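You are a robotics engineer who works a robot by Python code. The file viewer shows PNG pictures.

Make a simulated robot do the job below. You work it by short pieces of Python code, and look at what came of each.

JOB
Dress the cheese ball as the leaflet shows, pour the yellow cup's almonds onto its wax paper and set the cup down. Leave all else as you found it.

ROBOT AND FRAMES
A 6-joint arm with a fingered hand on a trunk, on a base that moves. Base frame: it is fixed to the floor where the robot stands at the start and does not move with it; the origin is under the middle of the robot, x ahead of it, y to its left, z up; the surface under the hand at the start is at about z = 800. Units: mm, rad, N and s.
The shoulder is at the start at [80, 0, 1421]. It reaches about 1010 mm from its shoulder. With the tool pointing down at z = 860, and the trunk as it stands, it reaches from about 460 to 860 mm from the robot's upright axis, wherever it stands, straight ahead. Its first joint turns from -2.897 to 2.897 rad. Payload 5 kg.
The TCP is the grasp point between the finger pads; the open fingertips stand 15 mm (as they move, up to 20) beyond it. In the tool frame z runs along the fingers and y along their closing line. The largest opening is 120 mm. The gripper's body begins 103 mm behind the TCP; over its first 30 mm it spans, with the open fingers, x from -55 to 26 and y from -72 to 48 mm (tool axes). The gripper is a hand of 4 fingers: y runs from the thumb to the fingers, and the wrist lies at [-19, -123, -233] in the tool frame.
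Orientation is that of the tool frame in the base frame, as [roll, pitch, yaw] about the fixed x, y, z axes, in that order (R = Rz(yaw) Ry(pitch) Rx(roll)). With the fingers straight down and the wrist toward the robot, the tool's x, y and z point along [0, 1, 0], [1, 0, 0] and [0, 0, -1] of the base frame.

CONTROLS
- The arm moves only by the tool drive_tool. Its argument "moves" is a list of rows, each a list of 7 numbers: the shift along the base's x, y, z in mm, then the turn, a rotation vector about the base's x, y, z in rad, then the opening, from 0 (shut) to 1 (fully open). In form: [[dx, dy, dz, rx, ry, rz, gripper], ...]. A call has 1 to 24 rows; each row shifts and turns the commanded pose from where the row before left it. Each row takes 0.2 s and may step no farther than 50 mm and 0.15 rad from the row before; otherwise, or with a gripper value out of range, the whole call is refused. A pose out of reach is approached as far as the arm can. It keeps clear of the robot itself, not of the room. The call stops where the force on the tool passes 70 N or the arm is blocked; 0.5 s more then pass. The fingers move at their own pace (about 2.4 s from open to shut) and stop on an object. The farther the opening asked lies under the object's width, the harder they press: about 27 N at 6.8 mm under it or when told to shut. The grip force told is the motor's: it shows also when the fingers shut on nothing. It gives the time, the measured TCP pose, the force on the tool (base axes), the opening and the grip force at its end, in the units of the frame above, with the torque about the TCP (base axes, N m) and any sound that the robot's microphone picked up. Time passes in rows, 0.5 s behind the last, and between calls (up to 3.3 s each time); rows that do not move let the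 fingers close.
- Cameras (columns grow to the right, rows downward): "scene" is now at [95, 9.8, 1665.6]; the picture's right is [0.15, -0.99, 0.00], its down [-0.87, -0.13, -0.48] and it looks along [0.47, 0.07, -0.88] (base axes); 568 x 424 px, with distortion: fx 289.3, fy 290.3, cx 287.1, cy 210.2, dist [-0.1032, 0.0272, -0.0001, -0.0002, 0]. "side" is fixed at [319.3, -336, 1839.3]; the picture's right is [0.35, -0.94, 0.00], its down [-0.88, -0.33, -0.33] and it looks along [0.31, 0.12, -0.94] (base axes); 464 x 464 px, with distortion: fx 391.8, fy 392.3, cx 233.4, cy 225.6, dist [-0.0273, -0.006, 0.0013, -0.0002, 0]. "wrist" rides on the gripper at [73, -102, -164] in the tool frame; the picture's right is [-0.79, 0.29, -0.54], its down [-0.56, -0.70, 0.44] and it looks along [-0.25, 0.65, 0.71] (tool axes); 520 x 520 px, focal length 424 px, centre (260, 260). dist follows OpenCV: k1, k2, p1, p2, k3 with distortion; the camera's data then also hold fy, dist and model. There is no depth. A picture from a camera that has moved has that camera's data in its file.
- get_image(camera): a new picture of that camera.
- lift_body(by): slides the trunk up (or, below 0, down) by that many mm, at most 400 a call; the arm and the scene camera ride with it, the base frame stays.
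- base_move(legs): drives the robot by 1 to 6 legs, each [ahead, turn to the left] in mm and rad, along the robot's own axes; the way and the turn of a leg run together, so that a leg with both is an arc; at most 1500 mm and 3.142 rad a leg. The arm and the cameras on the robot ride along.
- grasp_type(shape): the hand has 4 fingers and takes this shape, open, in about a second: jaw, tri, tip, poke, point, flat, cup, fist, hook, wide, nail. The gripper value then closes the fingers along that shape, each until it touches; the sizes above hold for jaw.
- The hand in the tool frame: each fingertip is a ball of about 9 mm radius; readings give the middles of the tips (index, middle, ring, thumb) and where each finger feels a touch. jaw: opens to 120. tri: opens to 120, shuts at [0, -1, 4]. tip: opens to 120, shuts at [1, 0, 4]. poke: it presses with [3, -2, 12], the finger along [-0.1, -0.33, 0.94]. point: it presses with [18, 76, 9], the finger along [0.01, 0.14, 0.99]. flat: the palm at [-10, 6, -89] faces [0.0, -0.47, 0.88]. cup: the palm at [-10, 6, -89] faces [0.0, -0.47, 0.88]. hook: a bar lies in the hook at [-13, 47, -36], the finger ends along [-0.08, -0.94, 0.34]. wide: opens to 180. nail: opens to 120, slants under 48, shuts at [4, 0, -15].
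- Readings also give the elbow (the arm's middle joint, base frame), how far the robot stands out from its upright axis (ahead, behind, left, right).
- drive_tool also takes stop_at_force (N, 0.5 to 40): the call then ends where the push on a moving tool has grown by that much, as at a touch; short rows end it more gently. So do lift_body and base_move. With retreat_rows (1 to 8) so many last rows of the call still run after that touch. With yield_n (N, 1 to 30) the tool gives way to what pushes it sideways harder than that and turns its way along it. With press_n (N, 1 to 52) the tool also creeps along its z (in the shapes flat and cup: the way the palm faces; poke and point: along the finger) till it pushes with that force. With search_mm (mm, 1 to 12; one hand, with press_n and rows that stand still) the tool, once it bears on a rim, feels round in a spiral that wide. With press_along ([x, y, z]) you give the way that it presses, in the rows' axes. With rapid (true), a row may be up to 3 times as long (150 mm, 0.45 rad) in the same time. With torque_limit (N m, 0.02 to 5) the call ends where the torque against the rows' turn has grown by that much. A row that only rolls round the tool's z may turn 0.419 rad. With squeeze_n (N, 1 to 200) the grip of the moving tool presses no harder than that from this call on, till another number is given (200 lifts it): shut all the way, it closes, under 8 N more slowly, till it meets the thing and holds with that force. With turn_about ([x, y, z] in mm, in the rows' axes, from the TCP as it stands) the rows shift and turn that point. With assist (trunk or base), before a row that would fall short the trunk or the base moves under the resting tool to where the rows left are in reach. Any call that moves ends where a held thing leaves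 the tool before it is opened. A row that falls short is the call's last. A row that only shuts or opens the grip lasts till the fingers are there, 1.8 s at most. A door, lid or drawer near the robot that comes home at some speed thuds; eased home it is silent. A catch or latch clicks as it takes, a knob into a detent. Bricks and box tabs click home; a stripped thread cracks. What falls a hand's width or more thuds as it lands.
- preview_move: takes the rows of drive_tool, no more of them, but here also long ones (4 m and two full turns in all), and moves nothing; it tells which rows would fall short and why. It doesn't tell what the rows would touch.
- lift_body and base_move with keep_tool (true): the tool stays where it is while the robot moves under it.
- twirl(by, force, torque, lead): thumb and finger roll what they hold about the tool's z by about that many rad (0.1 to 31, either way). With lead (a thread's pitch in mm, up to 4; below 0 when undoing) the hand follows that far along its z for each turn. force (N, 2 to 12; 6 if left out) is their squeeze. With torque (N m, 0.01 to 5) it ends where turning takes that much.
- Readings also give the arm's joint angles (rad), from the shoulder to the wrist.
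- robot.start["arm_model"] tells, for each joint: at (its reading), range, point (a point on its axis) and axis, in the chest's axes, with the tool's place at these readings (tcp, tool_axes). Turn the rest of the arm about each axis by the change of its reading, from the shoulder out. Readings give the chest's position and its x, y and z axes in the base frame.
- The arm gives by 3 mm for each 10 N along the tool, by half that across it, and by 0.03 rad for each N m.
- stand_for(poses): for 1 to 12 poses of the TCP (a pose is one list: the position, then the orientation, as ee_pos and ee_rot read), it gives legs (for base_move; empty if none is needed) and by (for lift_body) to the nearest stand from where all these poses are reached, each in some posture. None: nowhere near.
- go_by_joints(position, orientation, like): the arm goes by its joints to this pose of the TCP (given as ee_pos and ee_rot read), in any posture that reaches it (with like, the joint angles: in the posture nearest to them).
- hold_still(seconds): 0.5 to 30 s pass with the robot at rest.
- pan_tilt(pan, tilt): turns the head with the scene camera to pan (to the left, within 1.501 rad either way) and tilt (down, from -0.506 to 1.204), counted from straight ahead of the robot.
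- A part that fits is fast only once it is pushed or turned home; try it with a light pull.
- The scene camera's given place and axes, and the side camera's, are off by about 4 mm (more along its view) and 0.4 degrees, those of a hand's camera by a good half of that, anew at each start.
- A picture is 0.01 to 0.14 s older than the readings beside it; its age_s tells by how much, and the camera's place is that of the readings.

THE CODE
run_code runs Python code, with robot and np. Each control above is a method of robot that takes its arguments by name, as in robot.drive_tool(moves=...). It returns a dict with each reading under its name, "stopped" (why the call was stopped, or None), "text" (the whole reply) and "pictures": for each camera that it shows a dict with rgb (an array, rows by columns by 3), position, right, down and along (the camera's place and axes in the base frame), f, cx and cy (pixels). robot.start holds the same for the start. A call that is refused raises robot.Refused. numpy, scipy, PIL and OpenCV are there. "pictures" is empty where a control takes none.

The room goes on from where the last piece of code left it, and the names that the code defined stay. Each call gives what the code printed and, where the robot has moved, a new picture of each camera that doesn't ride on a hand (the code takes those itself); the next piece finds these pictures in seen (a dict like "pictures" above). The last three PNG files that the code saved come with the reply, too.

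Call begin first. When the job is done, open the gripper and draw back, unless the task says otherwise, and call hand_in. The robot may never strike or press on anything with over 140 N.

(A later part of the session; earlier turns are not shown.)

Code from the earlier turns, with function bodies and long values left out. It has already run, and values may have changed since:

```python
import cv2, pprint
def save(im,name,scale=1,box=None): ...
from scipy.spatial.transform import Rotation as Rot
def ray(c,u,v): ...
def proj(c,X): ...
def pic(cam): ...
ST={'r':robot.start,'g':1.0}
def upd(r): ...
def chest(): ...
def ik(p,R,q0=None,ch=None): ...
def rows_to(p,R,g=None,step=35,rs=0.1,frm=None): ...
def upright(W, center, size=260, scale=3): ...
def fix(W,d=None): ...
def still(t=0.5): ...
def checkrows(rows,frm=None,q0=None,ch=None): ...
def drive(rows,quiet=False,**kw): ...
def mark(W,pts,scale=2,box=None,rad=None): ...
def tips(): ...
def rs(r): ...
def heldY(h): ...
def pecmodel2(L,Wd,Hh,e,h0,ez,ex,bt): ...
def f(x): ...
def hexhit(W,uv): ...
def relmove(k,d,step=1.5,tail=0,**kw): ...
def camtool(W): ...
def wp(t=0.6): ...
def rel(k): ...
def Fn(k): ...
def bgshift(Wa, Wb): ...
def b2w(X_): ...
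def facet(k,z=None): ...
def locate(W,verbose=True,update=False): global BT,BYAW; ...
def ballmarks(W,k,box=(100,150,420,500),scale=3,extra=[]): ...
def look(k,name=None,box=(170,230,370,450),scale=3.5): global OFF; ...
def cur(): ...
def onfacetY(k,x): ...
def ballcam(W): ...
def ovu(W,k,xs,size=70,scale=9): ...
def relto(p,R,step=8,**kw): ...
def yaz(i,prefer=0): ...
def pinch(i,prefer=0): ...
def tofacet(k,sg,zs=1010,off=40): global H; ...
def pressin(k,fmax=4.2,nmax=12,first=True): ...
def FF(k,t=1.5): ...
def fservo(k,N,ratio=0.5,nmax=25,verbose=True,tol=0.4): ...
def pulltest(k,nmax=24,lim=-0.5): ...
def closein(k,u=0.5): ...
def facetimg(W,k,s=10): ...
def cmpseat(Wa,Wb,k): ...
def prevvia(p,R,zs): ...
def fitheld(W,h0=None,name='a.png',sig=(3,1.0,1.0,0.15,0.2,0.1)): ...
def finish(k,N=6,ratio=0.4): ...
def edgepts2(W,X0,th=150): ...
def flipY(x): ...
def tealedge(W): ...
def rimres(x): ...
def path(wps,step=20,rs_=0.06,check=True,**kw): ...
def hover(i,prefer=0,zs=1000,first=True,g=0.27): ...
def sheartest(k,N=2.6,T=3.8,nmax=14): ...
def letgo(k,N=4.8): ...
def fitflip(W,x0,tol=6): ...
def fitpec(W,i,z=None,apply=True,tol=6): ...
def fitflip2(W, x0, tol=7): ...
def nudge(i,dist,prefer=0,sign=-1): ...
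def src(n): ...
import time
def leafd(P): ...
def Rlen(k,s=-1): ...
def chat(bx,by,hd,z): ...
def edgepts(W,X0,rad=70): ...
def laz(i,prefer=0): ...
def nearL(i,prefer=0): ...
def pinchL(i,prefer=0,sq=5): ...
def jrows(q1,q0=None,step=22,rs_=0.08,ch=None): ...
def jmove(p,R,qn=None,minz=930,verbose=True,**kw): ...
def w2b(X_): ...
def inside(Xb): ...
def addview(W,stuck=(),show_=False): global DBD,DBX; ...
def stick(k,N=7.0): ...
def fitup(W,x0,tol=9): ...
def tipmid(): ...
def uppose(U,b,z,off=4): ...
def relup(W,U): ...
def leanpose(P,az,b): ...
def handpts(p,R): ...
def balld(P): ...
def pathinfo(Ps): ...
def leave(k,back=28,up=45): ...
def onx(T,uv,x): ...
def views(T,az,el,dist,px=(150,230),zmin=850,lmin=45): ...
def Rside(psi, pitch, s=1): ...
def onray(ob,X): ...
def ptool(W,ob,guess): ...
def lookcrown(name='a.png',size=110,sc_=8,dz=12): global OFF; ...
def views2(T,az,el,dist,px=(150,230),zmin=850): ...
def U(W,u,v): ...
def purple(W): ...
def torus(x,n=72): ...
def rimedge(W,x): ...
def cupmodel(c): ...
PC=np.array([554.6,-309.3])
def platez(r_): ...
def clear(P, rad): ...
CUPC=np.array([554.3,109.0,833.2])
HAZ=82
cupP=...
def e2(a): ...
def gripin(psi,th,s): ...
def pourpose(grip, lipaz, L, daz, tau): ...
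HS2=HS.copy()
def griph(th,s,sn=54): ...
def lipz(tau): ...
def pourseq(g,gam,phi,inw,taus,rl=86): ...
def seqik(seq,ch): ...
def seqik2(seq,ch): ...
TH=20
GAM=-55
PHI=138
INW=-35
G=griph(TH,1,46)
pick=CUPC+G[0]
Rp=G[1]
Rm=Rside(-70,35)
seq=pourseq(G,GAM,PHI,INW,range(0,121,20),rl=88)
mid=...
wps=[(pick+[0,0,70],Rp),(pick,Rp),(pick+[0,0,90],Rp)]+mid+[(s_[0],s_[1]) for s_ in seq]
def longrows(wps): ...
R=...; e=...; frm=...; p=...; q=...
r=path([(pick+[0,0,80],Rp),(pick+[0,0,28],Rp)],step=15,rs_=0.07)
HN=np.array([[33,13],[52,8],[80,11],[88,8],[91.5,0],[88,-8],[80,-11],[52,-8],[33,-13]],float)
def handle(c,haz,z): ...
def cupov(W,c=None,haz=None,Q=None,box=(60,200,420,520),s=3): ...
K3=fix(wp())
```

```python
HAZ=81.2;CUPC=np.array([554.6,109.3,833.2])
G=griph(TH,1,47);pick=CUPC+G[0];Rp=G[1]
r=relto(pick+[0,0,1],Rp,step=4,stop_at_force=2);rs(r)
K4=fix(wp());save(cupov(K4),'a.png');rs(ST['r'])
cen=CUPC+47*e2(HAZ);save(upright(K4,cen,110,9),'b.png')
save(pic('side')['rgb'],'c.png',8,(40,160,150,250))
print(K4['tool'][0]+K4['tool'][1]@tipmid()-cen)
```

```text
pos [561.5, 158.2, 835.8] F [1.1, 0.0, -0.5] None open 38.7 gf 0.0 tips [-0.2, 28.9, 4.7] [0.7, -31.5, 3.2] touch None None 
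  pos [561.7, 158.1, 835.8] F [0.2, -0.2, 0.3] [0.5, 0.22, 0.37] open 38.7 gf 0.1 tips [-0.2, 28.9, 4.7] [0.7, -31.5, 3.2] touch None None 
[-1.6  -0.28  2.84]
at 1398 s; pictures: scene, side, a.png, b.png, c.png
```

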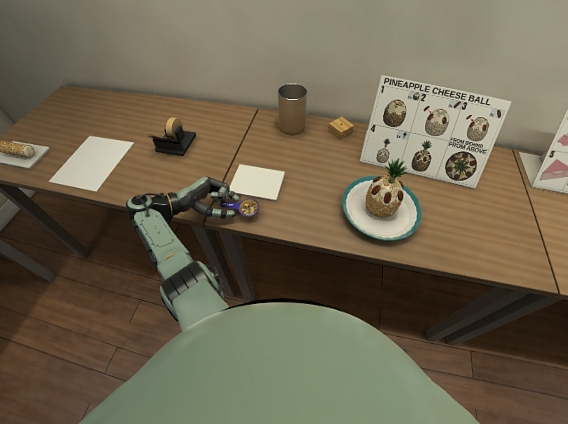

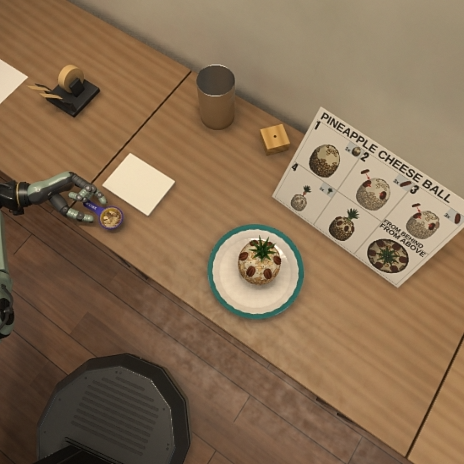

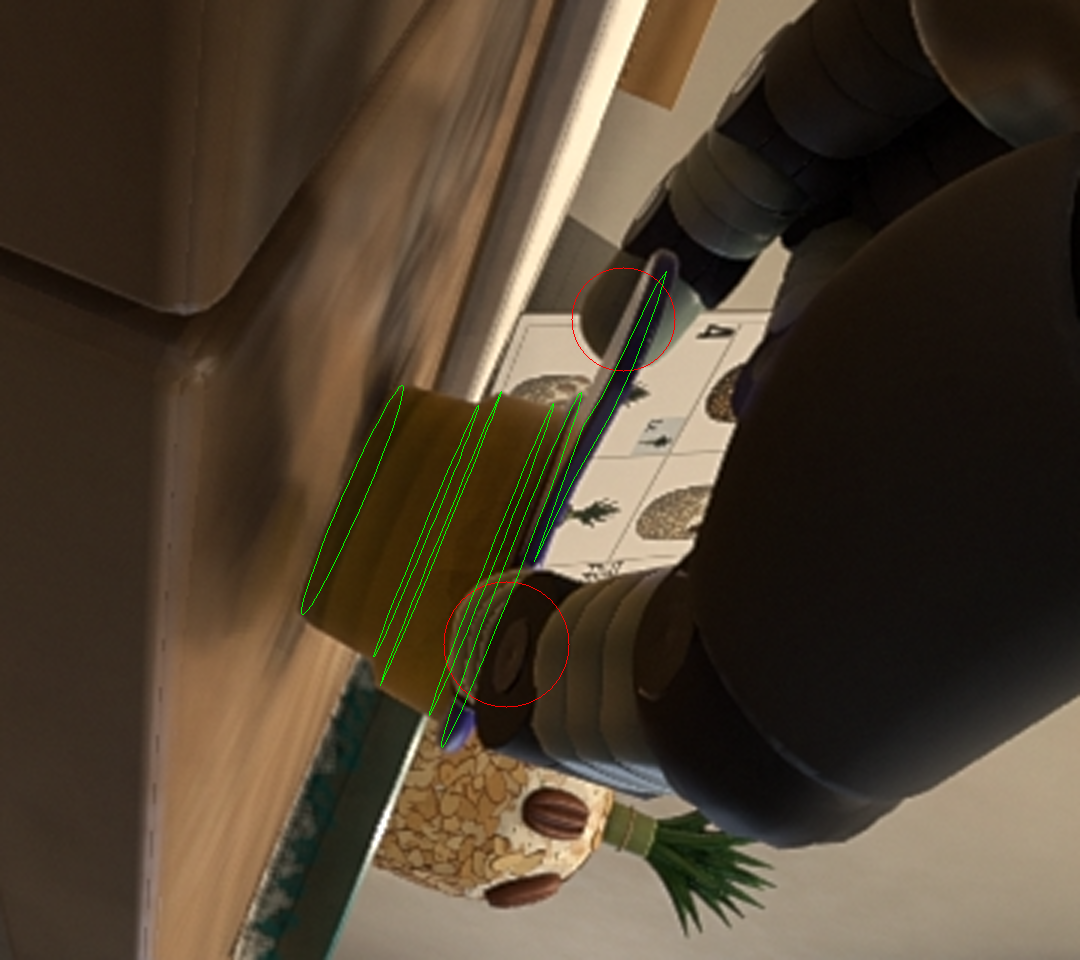

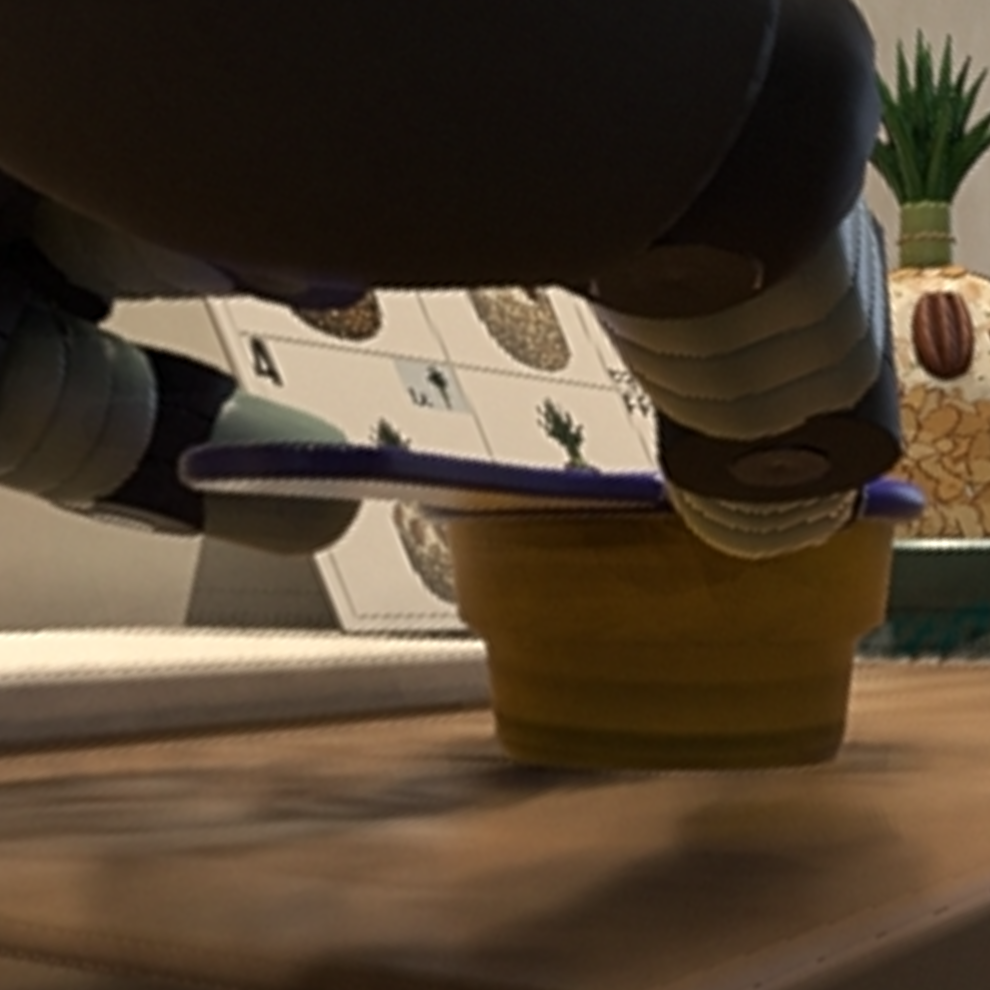

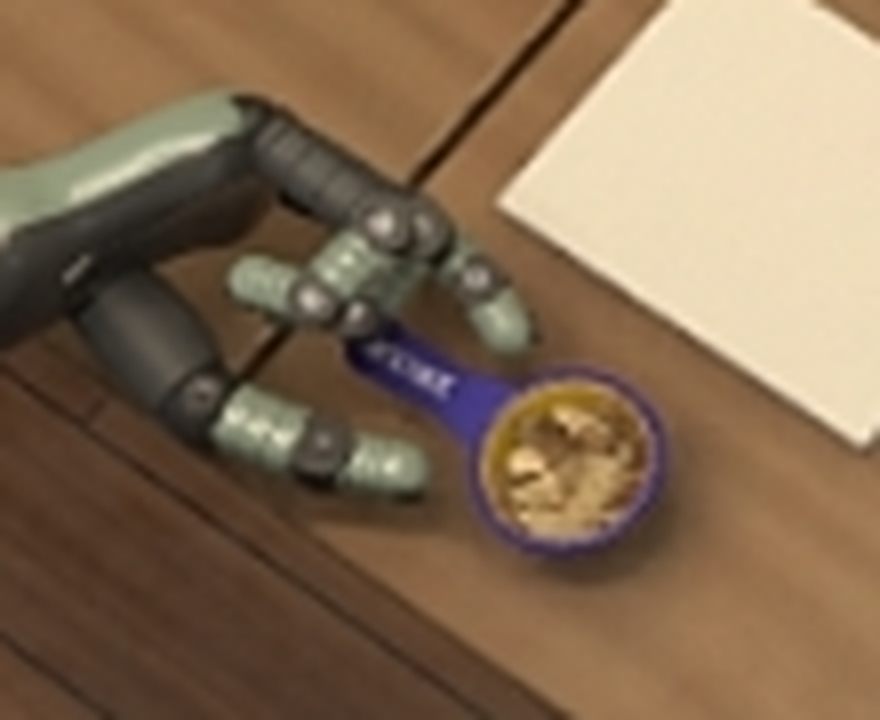

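```python
r=drive([[0.6,0,-0.7,0,0,0,ST['g']]],True)
r=drive([[0,0,0,0,0,0,0.0]]*4,True,squeeze_n=6);rs(r)
K5=fix(wp());rs(ST['r'])
r=drive([[0,0,0,0,0,0,0.0]]*4,True,squeeze_n=16);rs(r)
K6=fix(wp());rs(ST['r'])
save(np.vstack([upright(K_,cen,110,9)[250:800] for K_ in (K5,K6)]),'b.png')
save(pic('side')['rgb'],'c.png',8,(40,160,150,250))
```

```text
pos [563.6, 159.2, 835.3] F [0.4, -0.8, -0.2] [-0.08, -0.12, -0.13] open 22.0 gf 6.0 tips [1.6, 18.4, 6.1] [-0.8, -21.3, 2.9] touch [[1.2, 11.7, 4.8], None, None, [-0.2, -14.6, 3.8]] None 
  pos [563.6, 159.2, 835.3] F [0.5, 0.4, 0.5] [-0.28, -0.11, -0.07] open 22.0 gf 5.7 tips [1.6, 18.4, 6.1] [-0.8, -21.3, 2.9] touch [[0.8, 11.7, 5.1], None, None, [0.3, -14.8, 4.0]] None 
  pos [563.6, 159.3, 835.5] F [-0.9, 0.2, 0.1] [0.26, -0.16, 0.1] open 19.2 gf 15.4 tips [2.6, 16.7, 4.8] [-0.8, -21.3, 2.9] touch [[2.2, 11.8, 6.4], None, None, [0.1, -13.8, 4.3]] None 
  pos [563.6, 159.3, 835.5] F [0.0, 0.4, -0.2] [-0.1, 0.26, 0.18] open 18.8 gf 16.2 tips [2.6, 16.7, 4.8] [-0.8, -21.3, 2.9] touch [[3.5, 11.8, 6.4], None, None, [-0.1, -14.2, 3.6]] None
at 1403 s; pictures: scene, side, b.png, c.png
```

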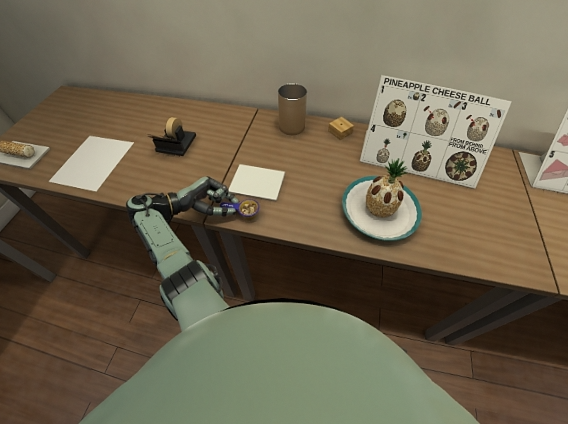

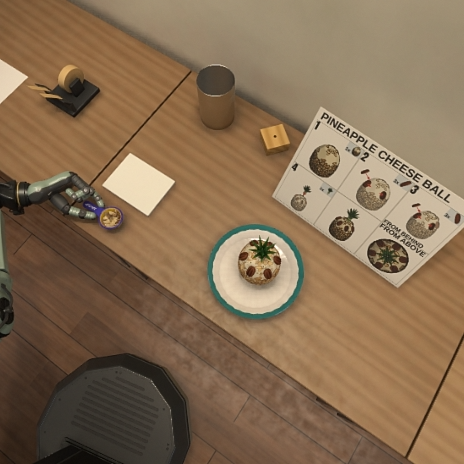

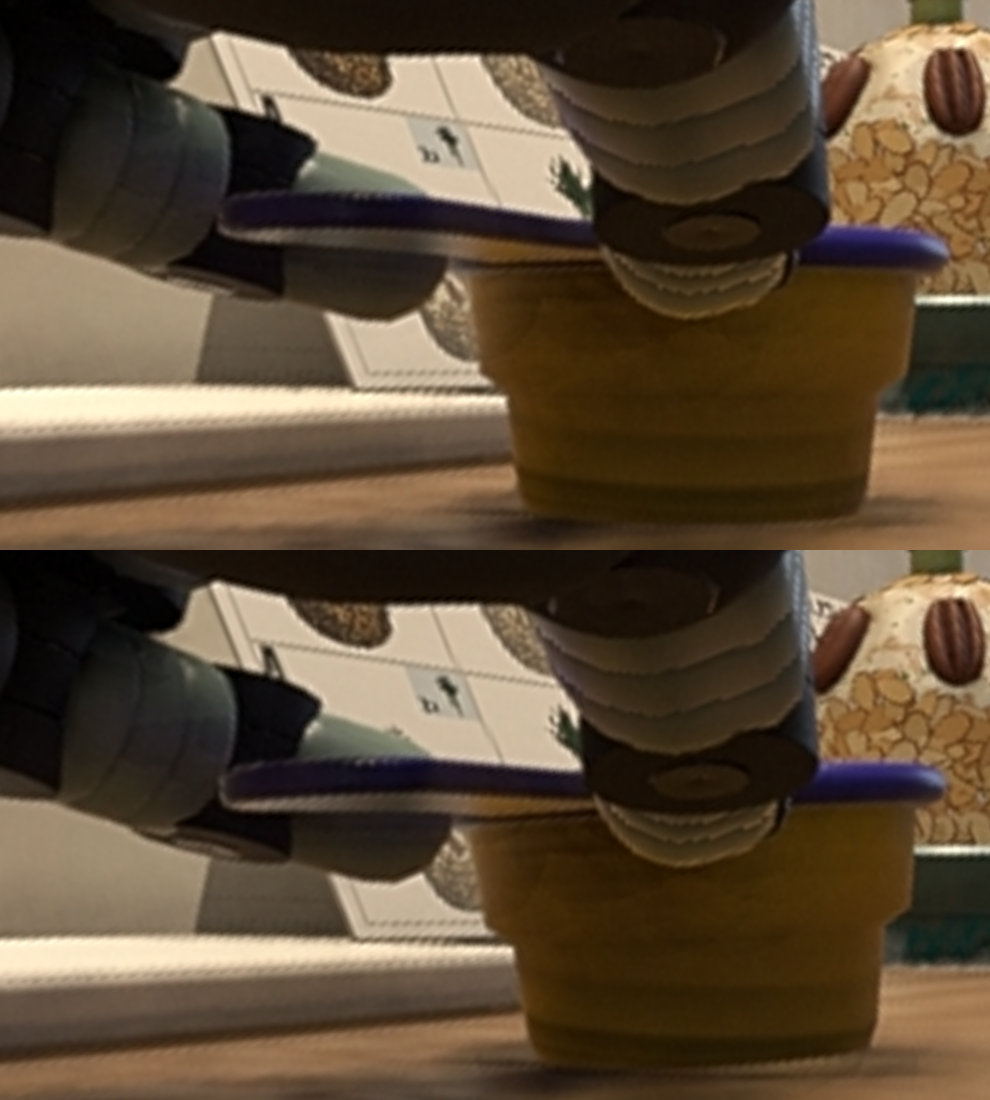

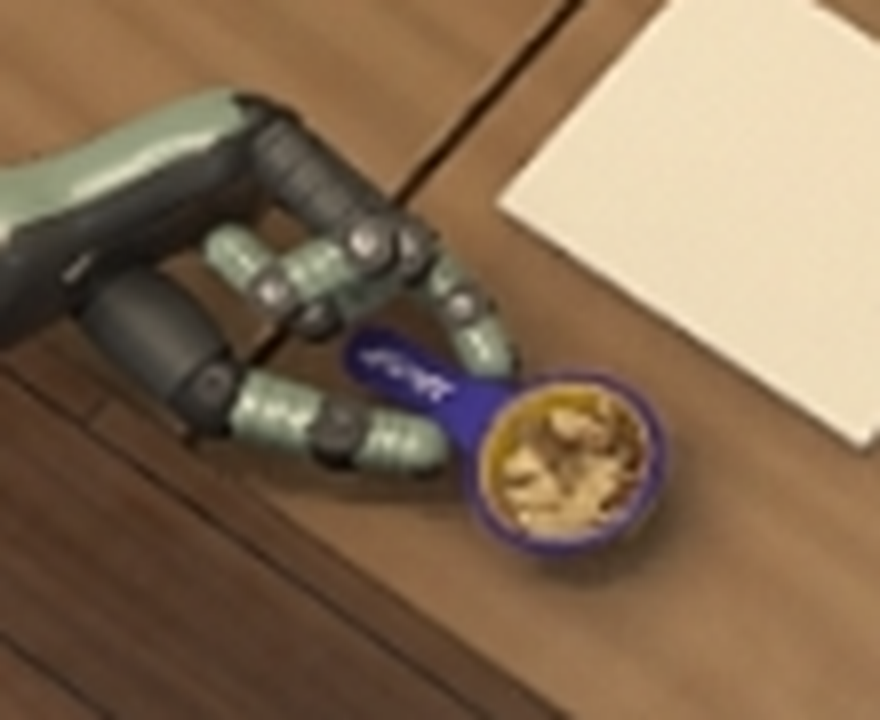

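```python
r=drive([[0,0,1.5,0,0,0,0.0]]*4,True);rs(r)
K7=fix(wp());rs(ST['r'])
r=still(5);print(r['mean force'],r['moment'])
K8=fix(wp());rs(ST['r'])
save(np.vstack([upright(K_,cen,110,9)[230:800] for K_ in (K7,K8)]),'b.png')
```

```text
pos [562.9, 159.0, 842.0] F [0.1, 0.2, 0.0] None open 18.8 gf 16.4 tips [2.6, 16.7, 4.8] [0.1, -20.9, 3.3] touch [[2.3, 12.2, 6.0], None, None, [1.4, -12.9, 4.3]] None 
  pos [563.0, 159.1, 842.0] F [-0.4, -1.0, -0.8] [0.03, -0.03, -0.4] open 18.8 gf 16.2 tips [3.1, 17.9, 5.6] [1.7, -20.7, 3.6] touch [[2.8, 12.4, 5.6], None, None, [1.3, -12.8, 4.5]] None 
[-0.02, -0.04, -0.22] [0.0, 0.04, 0.01]
  pos [563.0, 159.1, 842.0] F [0.0, 0.4, -0.6] [0.06, 0.09, -0.5] open 18.8 gf 16.0 tips [3.1, 17.9, 5.6] [1.7, -20.7, 3.6] touch [[2.7, 12.3, 5.9], None, None, [2.1, -13.6, 4.1]] None
at 1411 s; pictures: scene, side, b.png
```

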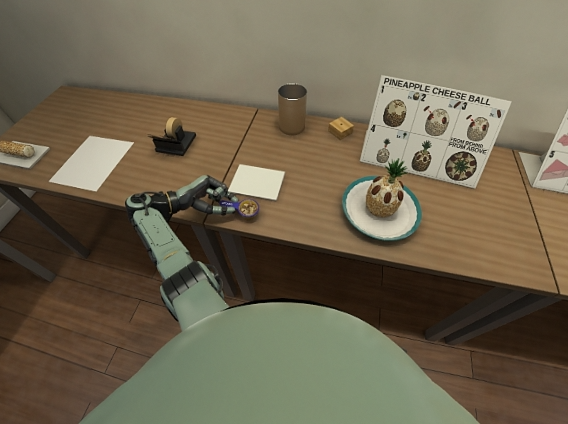

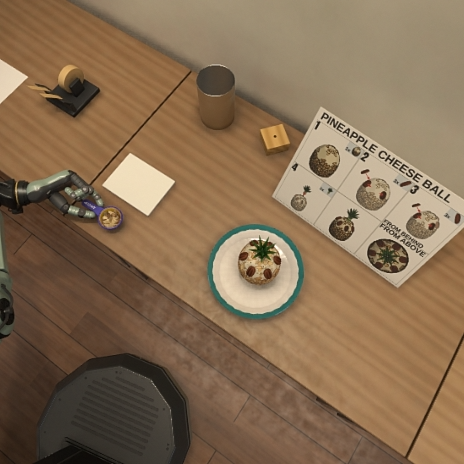

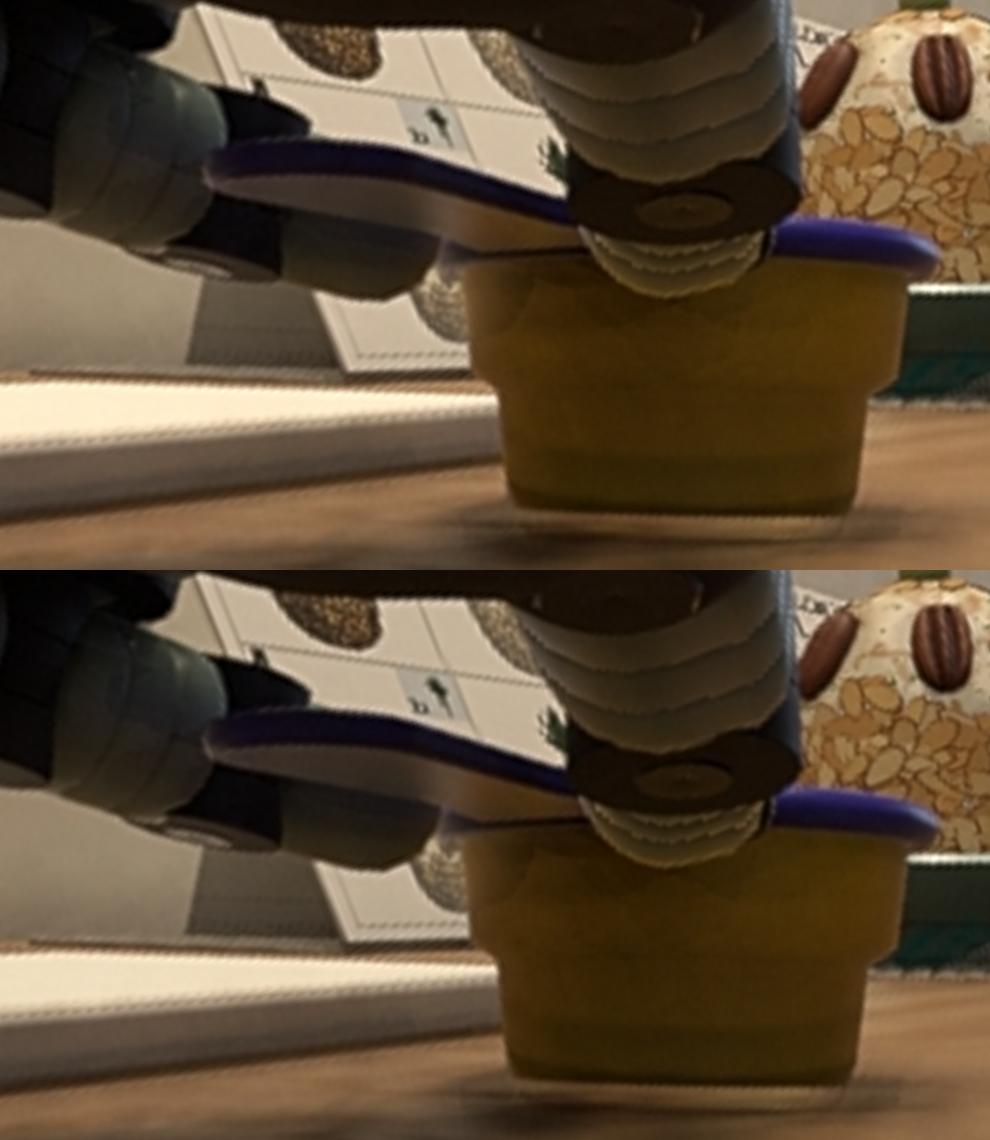

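```python
r=drive([[0,0,1.5,0,0,0,0.0]]*6,True);rs(r)
K9=fix(wp());rs(ST['r'])
r=still(5);print(r['mean force'],r['moment'])
K10=fix(wp());rs(ST['r'])
save(np.vstack([upright(K_,cen,110,9)[130:820] for K_ in (K9,K10)]),'b.png')
```

```text
pos [563.2, 158.4, 851.0] F [-0.6, 1.1, -0.7] None open 18.8 gf 16.4 tips [3.1, 17.9, 5.6] [1.7, -20.7, 3.6] touch [[3.0, 12.3, 5.8], None, None, [1.9, -13.4, 4.2]] None 
  pos [563.2, 158.4, 850.8] F [0.7, -0.8, -1.2] [0.0, 0.1, -0.68] open 18.1 gf 16.1 tips [3.1, 17.9, 5.6] [4.3, -20.4, 3.9] touch [[2.4, 12.6, 6.5], None, None, [3.2, -13.6, 3.2]] None 
[-0.08, 0.02, -0.5] [0.01, 0.0, -0.02]
  pos [563.2, 158.5, 850.8] F [-0.1, 0.8, 0.1] [0.1, -0.7, -0.56] open 17.7 gf 16.1 tips [3.1, 17.9, 5.6] [0.7, -21.0, 3.8] touch [[2.9, 11.5, 6.4], None, None, [1.1, -13.6, 4.1]] None
at 1418 s; pictures: scene, side, b.png
```

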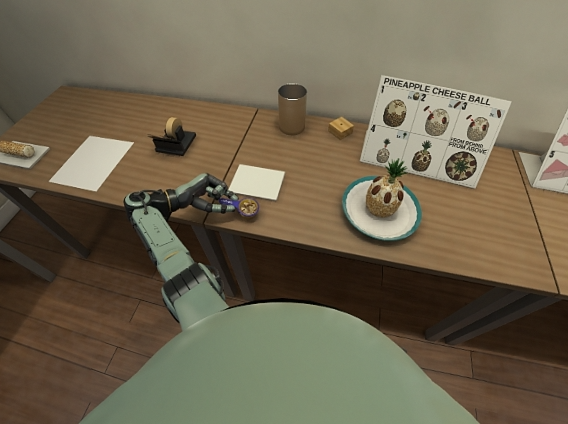

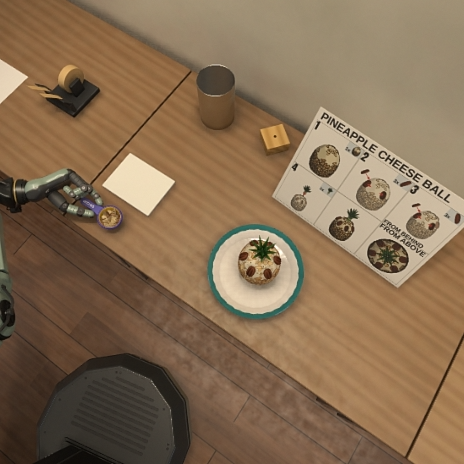

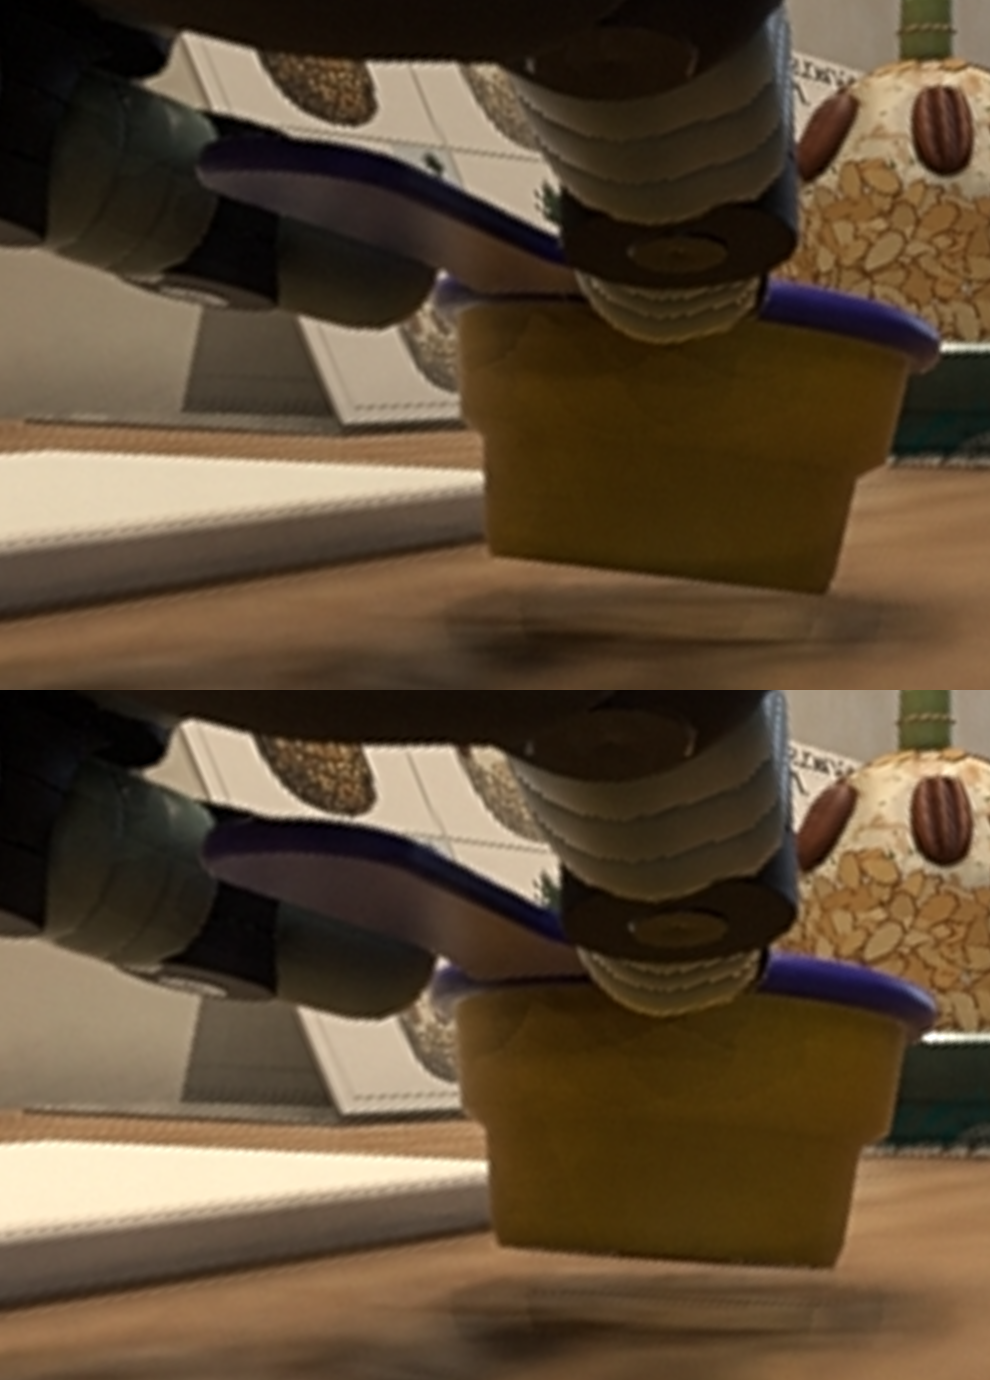

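```python
r=drive([[0,0,-1.2,0,0,0,0.0]]*12,True,stop_at_force=2.5);rs(r)
r=drive([[0,0,0,0,0,0,0.0]]*4,True,squeeze_n=4);rs(r)
K11=fix(wp());rs(ST['r'])
r=drive([[0,0,0,0,0,0,0.34]],True);rs(r)
K12=fix(wp());S12=pic('side')
save(np.vstack([upright(K_,cen,110,9)[230:820] for K_ in (K11,K12)]),'b.png')
save(S12['rgb'],'c.png',8,(0,150,150,250))
```

```text
pos [562.6, 158.1, 835.9] F [-0.9, -0.5, 0.2] None open 17.7 gf 15.9 tips [3.1, 17.9, 5.6] [1.2, -20.8, 4.1] touch [[3.1, 12.7, 5.8], None, None, [2.3, -14.1, 3.8]] None 
  pos [562.6, 157.9, 835.8] F [-0.1, -0.3, -1.3] [0.12, -0.04, 0.4] open 20.2 gf 4.0 tips [1.3, 16.9, 5.7] [1.1, -24.1, 4.6] touch [[1.6, 10.9, 4.6], None, None, [0.8, -15.2, 4.1]] None 
  pos [562.6, 158.0, 835.8] F [0.0, 0.5, 0.7] [-0.32, -0.05, -0.07] open 18.6 gf 4.0 tips [1.1, 18.8, 6.8] [1.3, -21.9, 3.7] touch [[0.9, 12.3, 5.2], None, None, [0.8, -15.3, 4.1]] None 
  pos [562.6, 157.9, 835.8] F [0.2, 0.3, -0.5] [0.09, 0.03, 0.1] open 40.6 gf 0.1 tips [0.2, 29.9, 5.5] [0.4, -29.7, 4.2] touch None None
at 1425 s; pictures: scene, side, b.png, c.png
```

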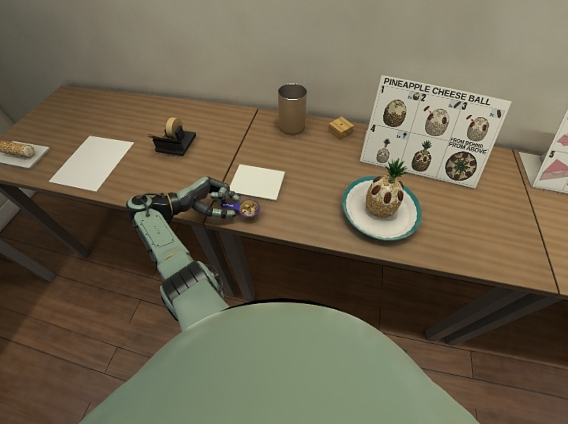

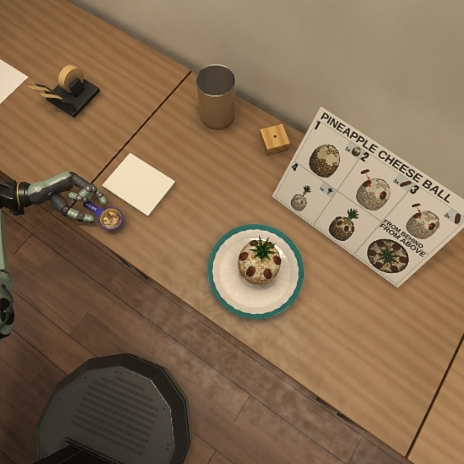

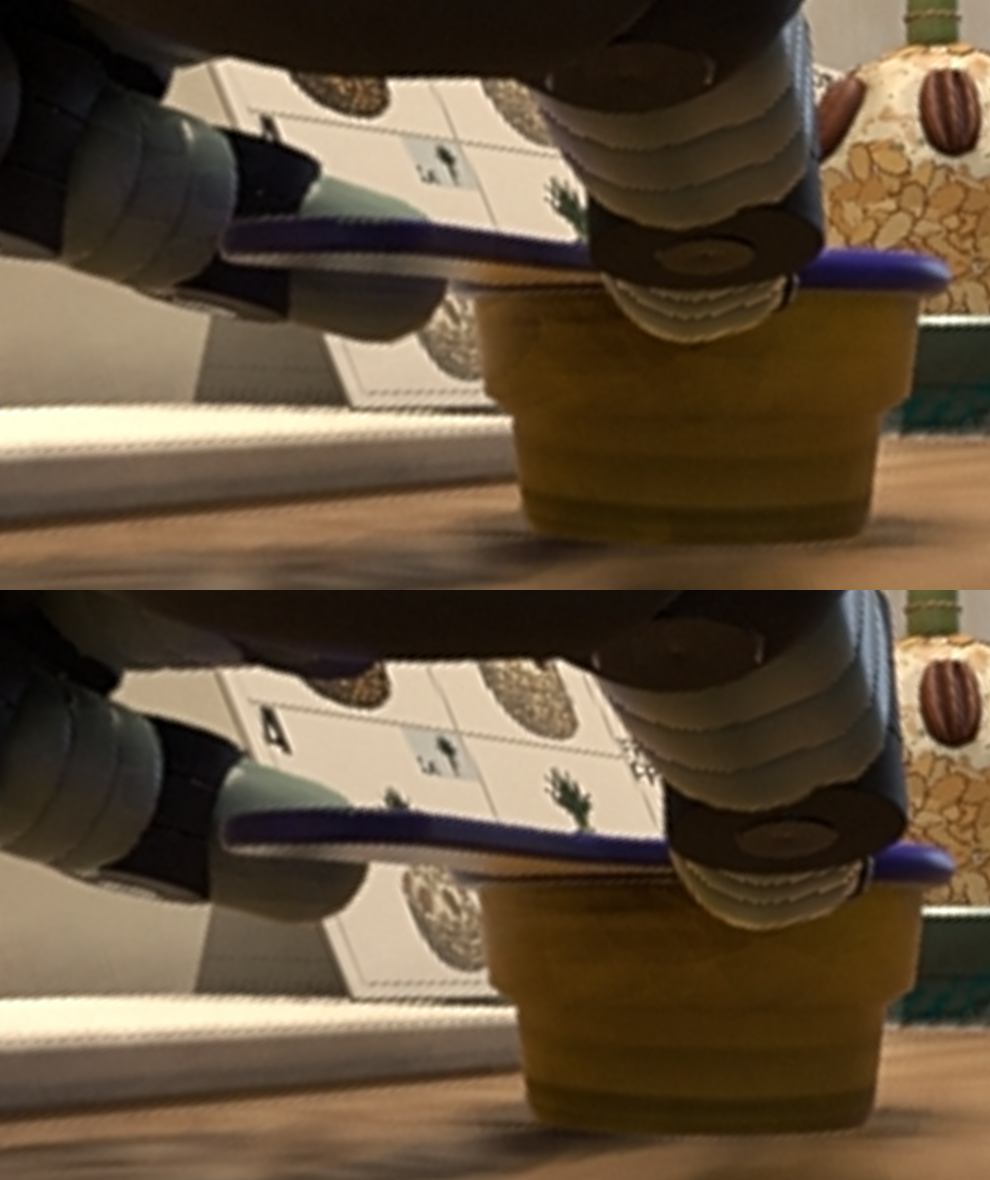

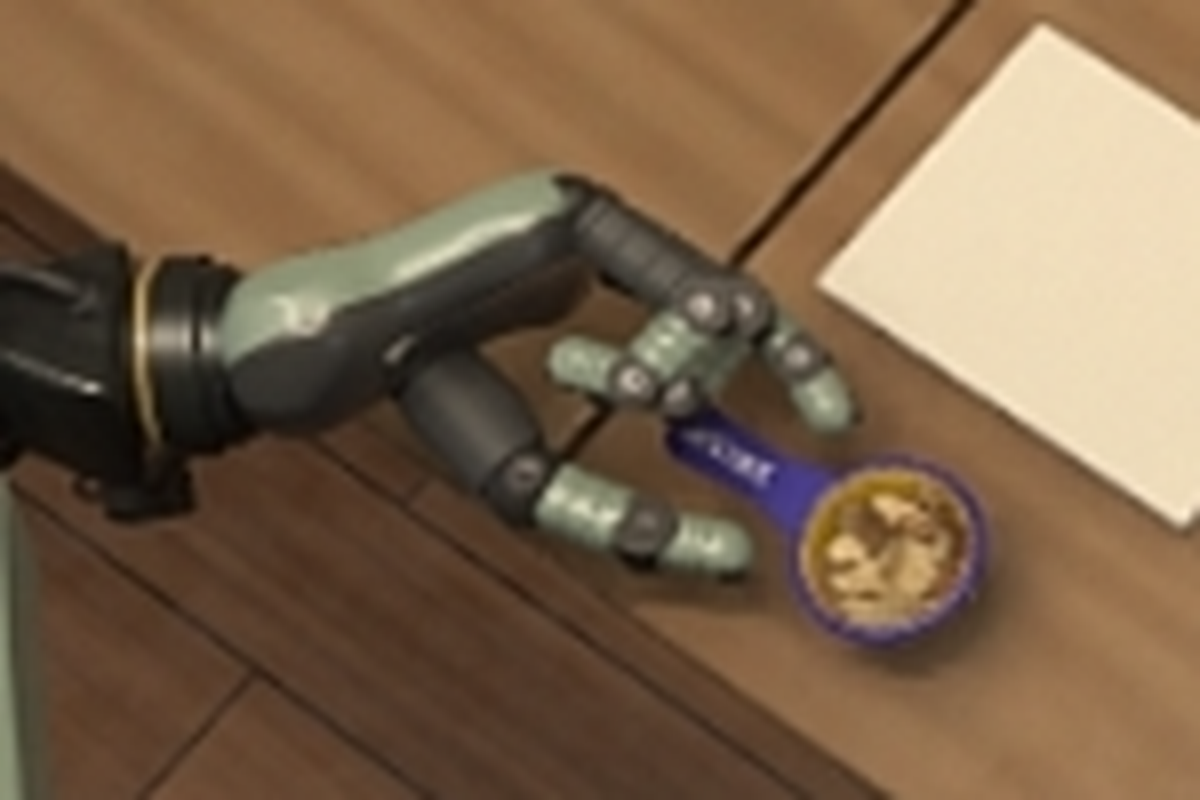

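```python
p_,R_=K12['tool']
def spt(u,v,x):
    o,d=ray(S12,u/8+0-0.44,v/8+150-0.44);o=R_.T@(o-p_);d=R_.T@d;return o+d*(x-o[0])/d[0]
f_=np.array(ST['r']['fingertips']);print(f_)
pts={'itip':(828,410,0),'idip':(797,355,-7),'ipip':(748,310,-22),'mdip':(680,397,-21),'rpip':(708,308,-44),'rdip':(632,383,-42),'rtip':(572,362,-33),'rmcp':(575,205,-48),'ttip':(725,550,0),'tip_':(645,530,-10),'tmcp':(527,472,-13),'tbase':(440,385,-5),'back':(470,195,-30),'wr1':(235,290,-30),'wr2':(250,425,-30),'wring':(145,350,-19),'cam':(150,505,73)}
for k,v in pts.items(): print(k,spt(*v).round())
```

```text
[[ -0.3  29.8   4.4]
 [-10.9  -2.8 -55.9]
 [-33.3  -8.8 -65.6]
 [  0.4 -29.7   4.2]]
itip [ 0. 33. -1.]
idip [ -7.  42. -20.]
ipip [-22.  43. -39.]
mdip [-21.   6. -40.]
rpip [-44.  32. -46.]
rdip [-42.  -2. -52.]
rtip [-33.  -6. -73.]
rmcp [-48.  36. -99.]
ttip [  0. -27.  -2.]
tip_ [-10. -37. -25.]
tmcp [-13. -42. -67.]
tbase [  -5.  -32. -108.]
back [ -30.   24. -132.]
wr1 [ -30.  -44. -171.]
wr2 [ -30.  -78. -141.]
wring [ -19.  -74. -185.]
cam [  73. -111. -179.]
at 1425 s; pictures: none, as the robot has not moved
```

```python
HS=np.array([[1,37.5,4,9],[3,46,-14,10],[5,47,-37,11],[8,42,-65,12],[10,34,-93,14],[-12,36,-35,11],[-12,3,-36,10],[-34,29,-42,11],[-33,-5,-48,10],[-38,30,-93,15],
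 [0,-38,3,10.5],[0,-47,-19,12],[0,-49,-61,14],[0,-38,-95,22],[10,10,-125,18],[-38,8,-125,18],[10,-50,-140,22],[-38,-50,-145,22],[-19,-77,-180,36],[-19,-100,-207,42],[-19,-123,-233,50],[76,-108,-172,24],[45,-95,-185,14]],float)
def lipz(tau): return np.interp(tau,[0,25,45,70,130],[890,878,864,857,857])
def pourseqb(g,lipaz,phi,inw,taus,rl=87):
    daz=phi+180+inw
    return [pourpose(g,lipaz,np.r_[PC+(rl+np.interp(t,[90,115],[0,6]))*e2(phi)[:2]-4*e2(daz)[:2],lipz(t)],daz,t) for t in taus]
def worstof(seq,lim=None):
    worst=np.array([99,99,99,99.])
    for p,R,c,Q in seq:
        a_=[v.min() for v in clear(p+HS[:,:3]@R.T,HS[:,3])];b_=[v.min() for v in clear(c+cupP[::3]@Q.T,0)]
        worst=np.minimum(worst,[a_[0],min(a_[1],a_[2]),b_[0],b_[1]])
        if lim is not None and (worst<lim).any(): return None
    return worst
t0=time.time();cand=[]
for th in (27,35):
    for psi in (-55,-75,-95):
        g=gripin(psi,th,1)
        for gam in (-55,-45,-35,-20,0,20,35,45,55):
            for phi in (110,130,150,170,190):
                for inw in (-60,-45,-30,-15,0,15,30,45,60):
                    w_=worstof(pourseqb(g,psi+gam,phi,inw,(115,90,60,30,0)),np.array([16,13,11,8]))
                    if w_ is not None: cand.append((th,psi,gam,phi,inw,*w_.round().astype(int).tolist()))
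print(len(cand),time.time()-t0)
C_=np.array(cand)
for gam in sorted(set(C_[:,2])):
    m=C_[C_[:,2]==gam];print(gam,len(m),m[np.argsort(-np.minimum(np.minimum(m[:,5],m[:,6]*1.3),m[:,7]*1.5))[:4]].tolist())
```

```text
54 5.94529128074646
-35 6 [[27, -55, -35, 170, -60, 18, 17, 18, 17], [27, -75, -35, 170, -60, 18, 17, 18, 18], [27, -95, -35, 170, -60, 18, 17, 18, 18], [27, -55, -35, 150, -60, 17, 17, 17, 17]]
45 48 [[27, -55, 45, 130, 45, 18, 13, 20, 16], [27, -55, 45, 130, 60, 18, 13, 15, 17], [27, -55, 45, 150, 45, 20, 13, 21, 16], [27, -55, 45, 150, 60, 20, 13, 17, 17]]
at 1425 s; pictures: none, as the robot has not moved
```

```python
names='itip idip ipip iprox imcp mpip mdip rpip rdip rmcp ttip tIP tMCP tbase p1 p2 p3 p4 wring w2 wrist cam stalk'.split()
def report(seq,taus):
    for t,(p,R,c,Q) in zip(taus,seq):
        db,dp,dt=clear(p+HS[:,:3]@R.T,HS[:,3]);cb,cp_,_=clear(c+cupP@Q.T,0)
        print('  ',t,'ball',round(db.min()),names[db.argmin()],'plate',round(dp.min()),names[dp.argmin()],'table',round(dt.min()),names[dt.argmin()],'cup',round(cb.min()),round(cp_.min()))
taus=(0,30,50,70,90,105,115)
for th,psi,gam,phi,inw in ((27,-65,-35,170,-60),(27,-65,-45,165,-45),(27,-65,45,160,45),(27,-65,45,160,30)):
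    g=gripin(psi,th,1);seq=pourseqb(g,psi+gam,phi,inw,taus);print(th,psi,gam,phi,inw);report(seq,taus)
    for base in ((-80,0,0),(0,0,0),(0,150,0),(60,150,0),(-80,-150,0)):
        print('     ',base,[(z,(seqik2(seq,chat(*base,z)) or [None])[:3]) for z in (1315,1420,1520)])
```

```text
27 -65 -35 170 -60
   0 ball 58 itip plate 33 ttip table 68 ttip cup 34 22
   30 ball 56 itip plate 24 ttip table 59 ttip cup 35 18
   50 ball 48 itip plate 17 ttip table 52 ttip cup 34 15
   70 ball 37 itip plate 16 ttip table 51 ttip cup 30 20
   90 ball 26 rpip plate 20 ttip table 55 ttip cup 21 29
   105 ball 21 rpip plate 23 ttip table 58 ttip cup 19 26
   115 ball 18 itip plate 24 ttip table 59 ttip cup 18 25
      (-80, 0, 0) [(1315, (0.2, 1.19, 82)), (1420, [None]), (1520, [None])]
      (0, 0, 0) [(1315, (0.07, 1.35, 70)), (1420, (0.15, 1.21, 72)), (1520, [None])]
      (0, 150, 0) [(1315, [None]), (1420, [None]), (1520, [None])]
      (60, 150, 0) [(1315, [None]), (1420, [None]), (1520, [None])]
      (-80, -150, 0) [(1315, (0.31, 0.89, 36)), (1420, (0.37, 0.65, 42)), (1520, [None])]
27 -65 -45 165 -45
   0 ball 63 ttip plate 34 itip table 68 ttip cup 40 22
   30 ball 67 ttip plate 22 ttip table 57 ttip cup 41 17
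   50 ball 63 rpip plate 13 ttip table 48 ttip cup 40 14
   70 ball 42 rpip plate 12 ttip table 46 ttip cup 37 19
   90 ball 25 rpip plate 15 ttip table 50 ttip cup 28 28
   105 ball 16 rpip plate 18 ttip table 53 ttip cup 23 27
   115 ball 11 rpip plate 19 ttip table 42 wrist cup 20 26
      (-80, 0, 0) [(1315, (0.11, 1.56, 129)), (1420, [None]), (1520, [None])]
      (0, 0, 0) [(1315, [None]), (1420, [None]), (1520, [None])]
      (0, 150, 0) [(1315, [None]), (1420, [None]), (1520, [None])]
      (60, 150, 0) [(1315, [None]), (1420, [None]), (1520, [None])]
      (-80, -150, 0) [(1315, (0.28, 1.31, 52)), (1420, (0.26, 1.16, 49)), (1520, [None])]
27 -65 45 160 45
   0 ball 63 itip plate 33 ttip table 68 ttip cup 40 22
   30 ball 68 itip plate 22 itip table 57 itip cup 42 17
   50 ball 61 rpip plate 14 itip table 49 itip cup 41 14
   70 ball 48 rdip plate 13 itip table 47 itip cup 38 19
   90 ball 34 rdip plate 17 itip table 52 itip cup 29 28
   105 ball 29 rdip plate 19 itip table 54 itip cup 24 27
   115 ball 21 tIP plate 21 itip table 54 rpip cup 21 26
      (-80, 0, 0) [(1315, [None]), (1420, (0.03, 1.42, 121)), (1520, [None])]
      (0, 0, 0) [(1315, [None]), (1420, [None]), (1520, [None])]
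      (0, 150, 0) [(1315, [None]), (1420, (0.11, 1.65, 204)), (1520, [None])]
      (60, 150, 0) [(1315, [None]), (1420, (0.07, 1.77, 184)), (1520, [None])]
      (-80, -150, 0) [(1315, [None]), (1420, [None]), (1520, [None])]
27 -65 45 160 30
   0 ball 60 itip plate 35 itip table 68 ttip cup 45 22
   30 ball 65 itip plate 22 itip table 57 itip cup 47 16
   50 ball 54 rpip plate 14 itip table 49 itip cup 46 13
   70 ball 41 rpip plate 13 itip table 47 itip cup 44 19
   90 ball 24 rdip plate 17 itip table 52 itip cup 38 28
   105 ball 15 rdip plate 20 itip table 54 itip cup 31 29
   115 ball 12 rdip plate 21 itip table 54 rpip cup 26 27
      (-80, 0, 0) [(1315, [None]), (1420, [None]), (1520, [None])]
      (0, 0, 0) [(1315, [None]), (1420, [None]), (1520, [None])]
      (0, 150, 0) [(1315, [None]), (1420, [None]), (1520, [None])]
      (60, 150, 0) [(1315, [None]), (1420, (0.03, 1.54, 124)), (1520, [None])]
      (-80, -150, 0) [(1315, [None]), (1420, [None]), (1520, [None])]
at 1425 s; pictures: none, as the robot has not moved
```

```python
PSIC=-95;THC=28;GAM=-38;PHI=150;INW=-52
def lipL(t,phi=None,inw=None):
    phi=PHI if phi is None else phi;daz=phi+180+(INW if inw is None else inw)
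    r_=np.interp(t,[0,30,50,70,90,105,120],[83,81,80,81,86,91,96]);z_=np.interp(t,[0,30,50,70,90,105,120],[890,874,859,854,853,855,859])
    return np.r_[PC+r_*e2(phi)[:2]-3*e2(daz)[:2],z_],daz
def ppose(t,g=None,phi=None,inw=None):
    L,daz=lipL(t,phi,inw);return pourpose(GC if g is None else g,PSIC+GAM,L,daz,t)
GC=gripin(PSIC,THC,1);taus=(0,30,50,70,90,105,120)
seq=[ppose(t) for t in taus];report(seq,taus);print(seqik2(seq,chest()))
pick=CUPC+GC[0];Rp=GC[1];print(ik(pick,Rp))
p,R=cur()
r=path([(p+[0,0,45],R)],step=8);rs(r)
r=drive([[0,0,0,0,0,0,0.68]],True);rs(r)
r=path([(pick+[0,0,45],Rp)],step=10);rs(r)
K13=fix(wp());save(cupov(K13),'a.png');save(pic('side')['rgb'],'c.png',8,(0,150,150,250))
```

```text
0 ball 60 itip plate 34 ttip table 68 ttip cup 31 22
   30 ball 55 itip plate 23 ttip table 58 ttip cup 31 19
   50 ball 46 itip plate 13 ttip table 47 ttip cup 27 13
   70 ball 31 rpip plate 12 ttip table 47 ttip cup 25 18
   90 ball 21 rpip plate 15 ttip table 50 ttip cup 21 26
   105 ball 17 rpip plate 19 ttip table 54 ttip cup 19 25
   120 ball 16 rpip plate 25 ttip table 60 ttip cup 18 26
(0.42, 0.97, 67, [0.62, -0.13, 0.0, 2.12, 0.65, -0.97, -1.9], [1.0, 0.38, 0.0, 1.15, 1.6, -1.59, -0.75])
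(array([-0.63,  0.45,  0.  ,  1.2 , -1.19, -1.6 ,  0.24]), np.float64(1.8013153399252897e-13))
  pos [563.6, 156.7, 880.7] F [-0.1, 0.7, 0.8] None open 40.5 gf 0.1 tips [-0.3, 29.8, 4.4] [0.4, -29.7, 4.2] touch None None 
  pos [563.7, 156.7, 881.0] F [0.0, 0.0, 0.0] [-0.05, 0.09, 0.16] open 81.9 gf 0.0 tips [0.0, 49.2, 5.0] [-0.1, -50.6, 4.4] touch None None 
  pos [554.1, 113.4, 870.4] F [-0.8, 0.0, 0.0] None open 81.9 gf 0.0 tips [0.0, 49.2, 5.0] [-0.1, -50.6, 4.4] touch None None
at 1430 s; pictures: scene, side, a.png, c.png
```

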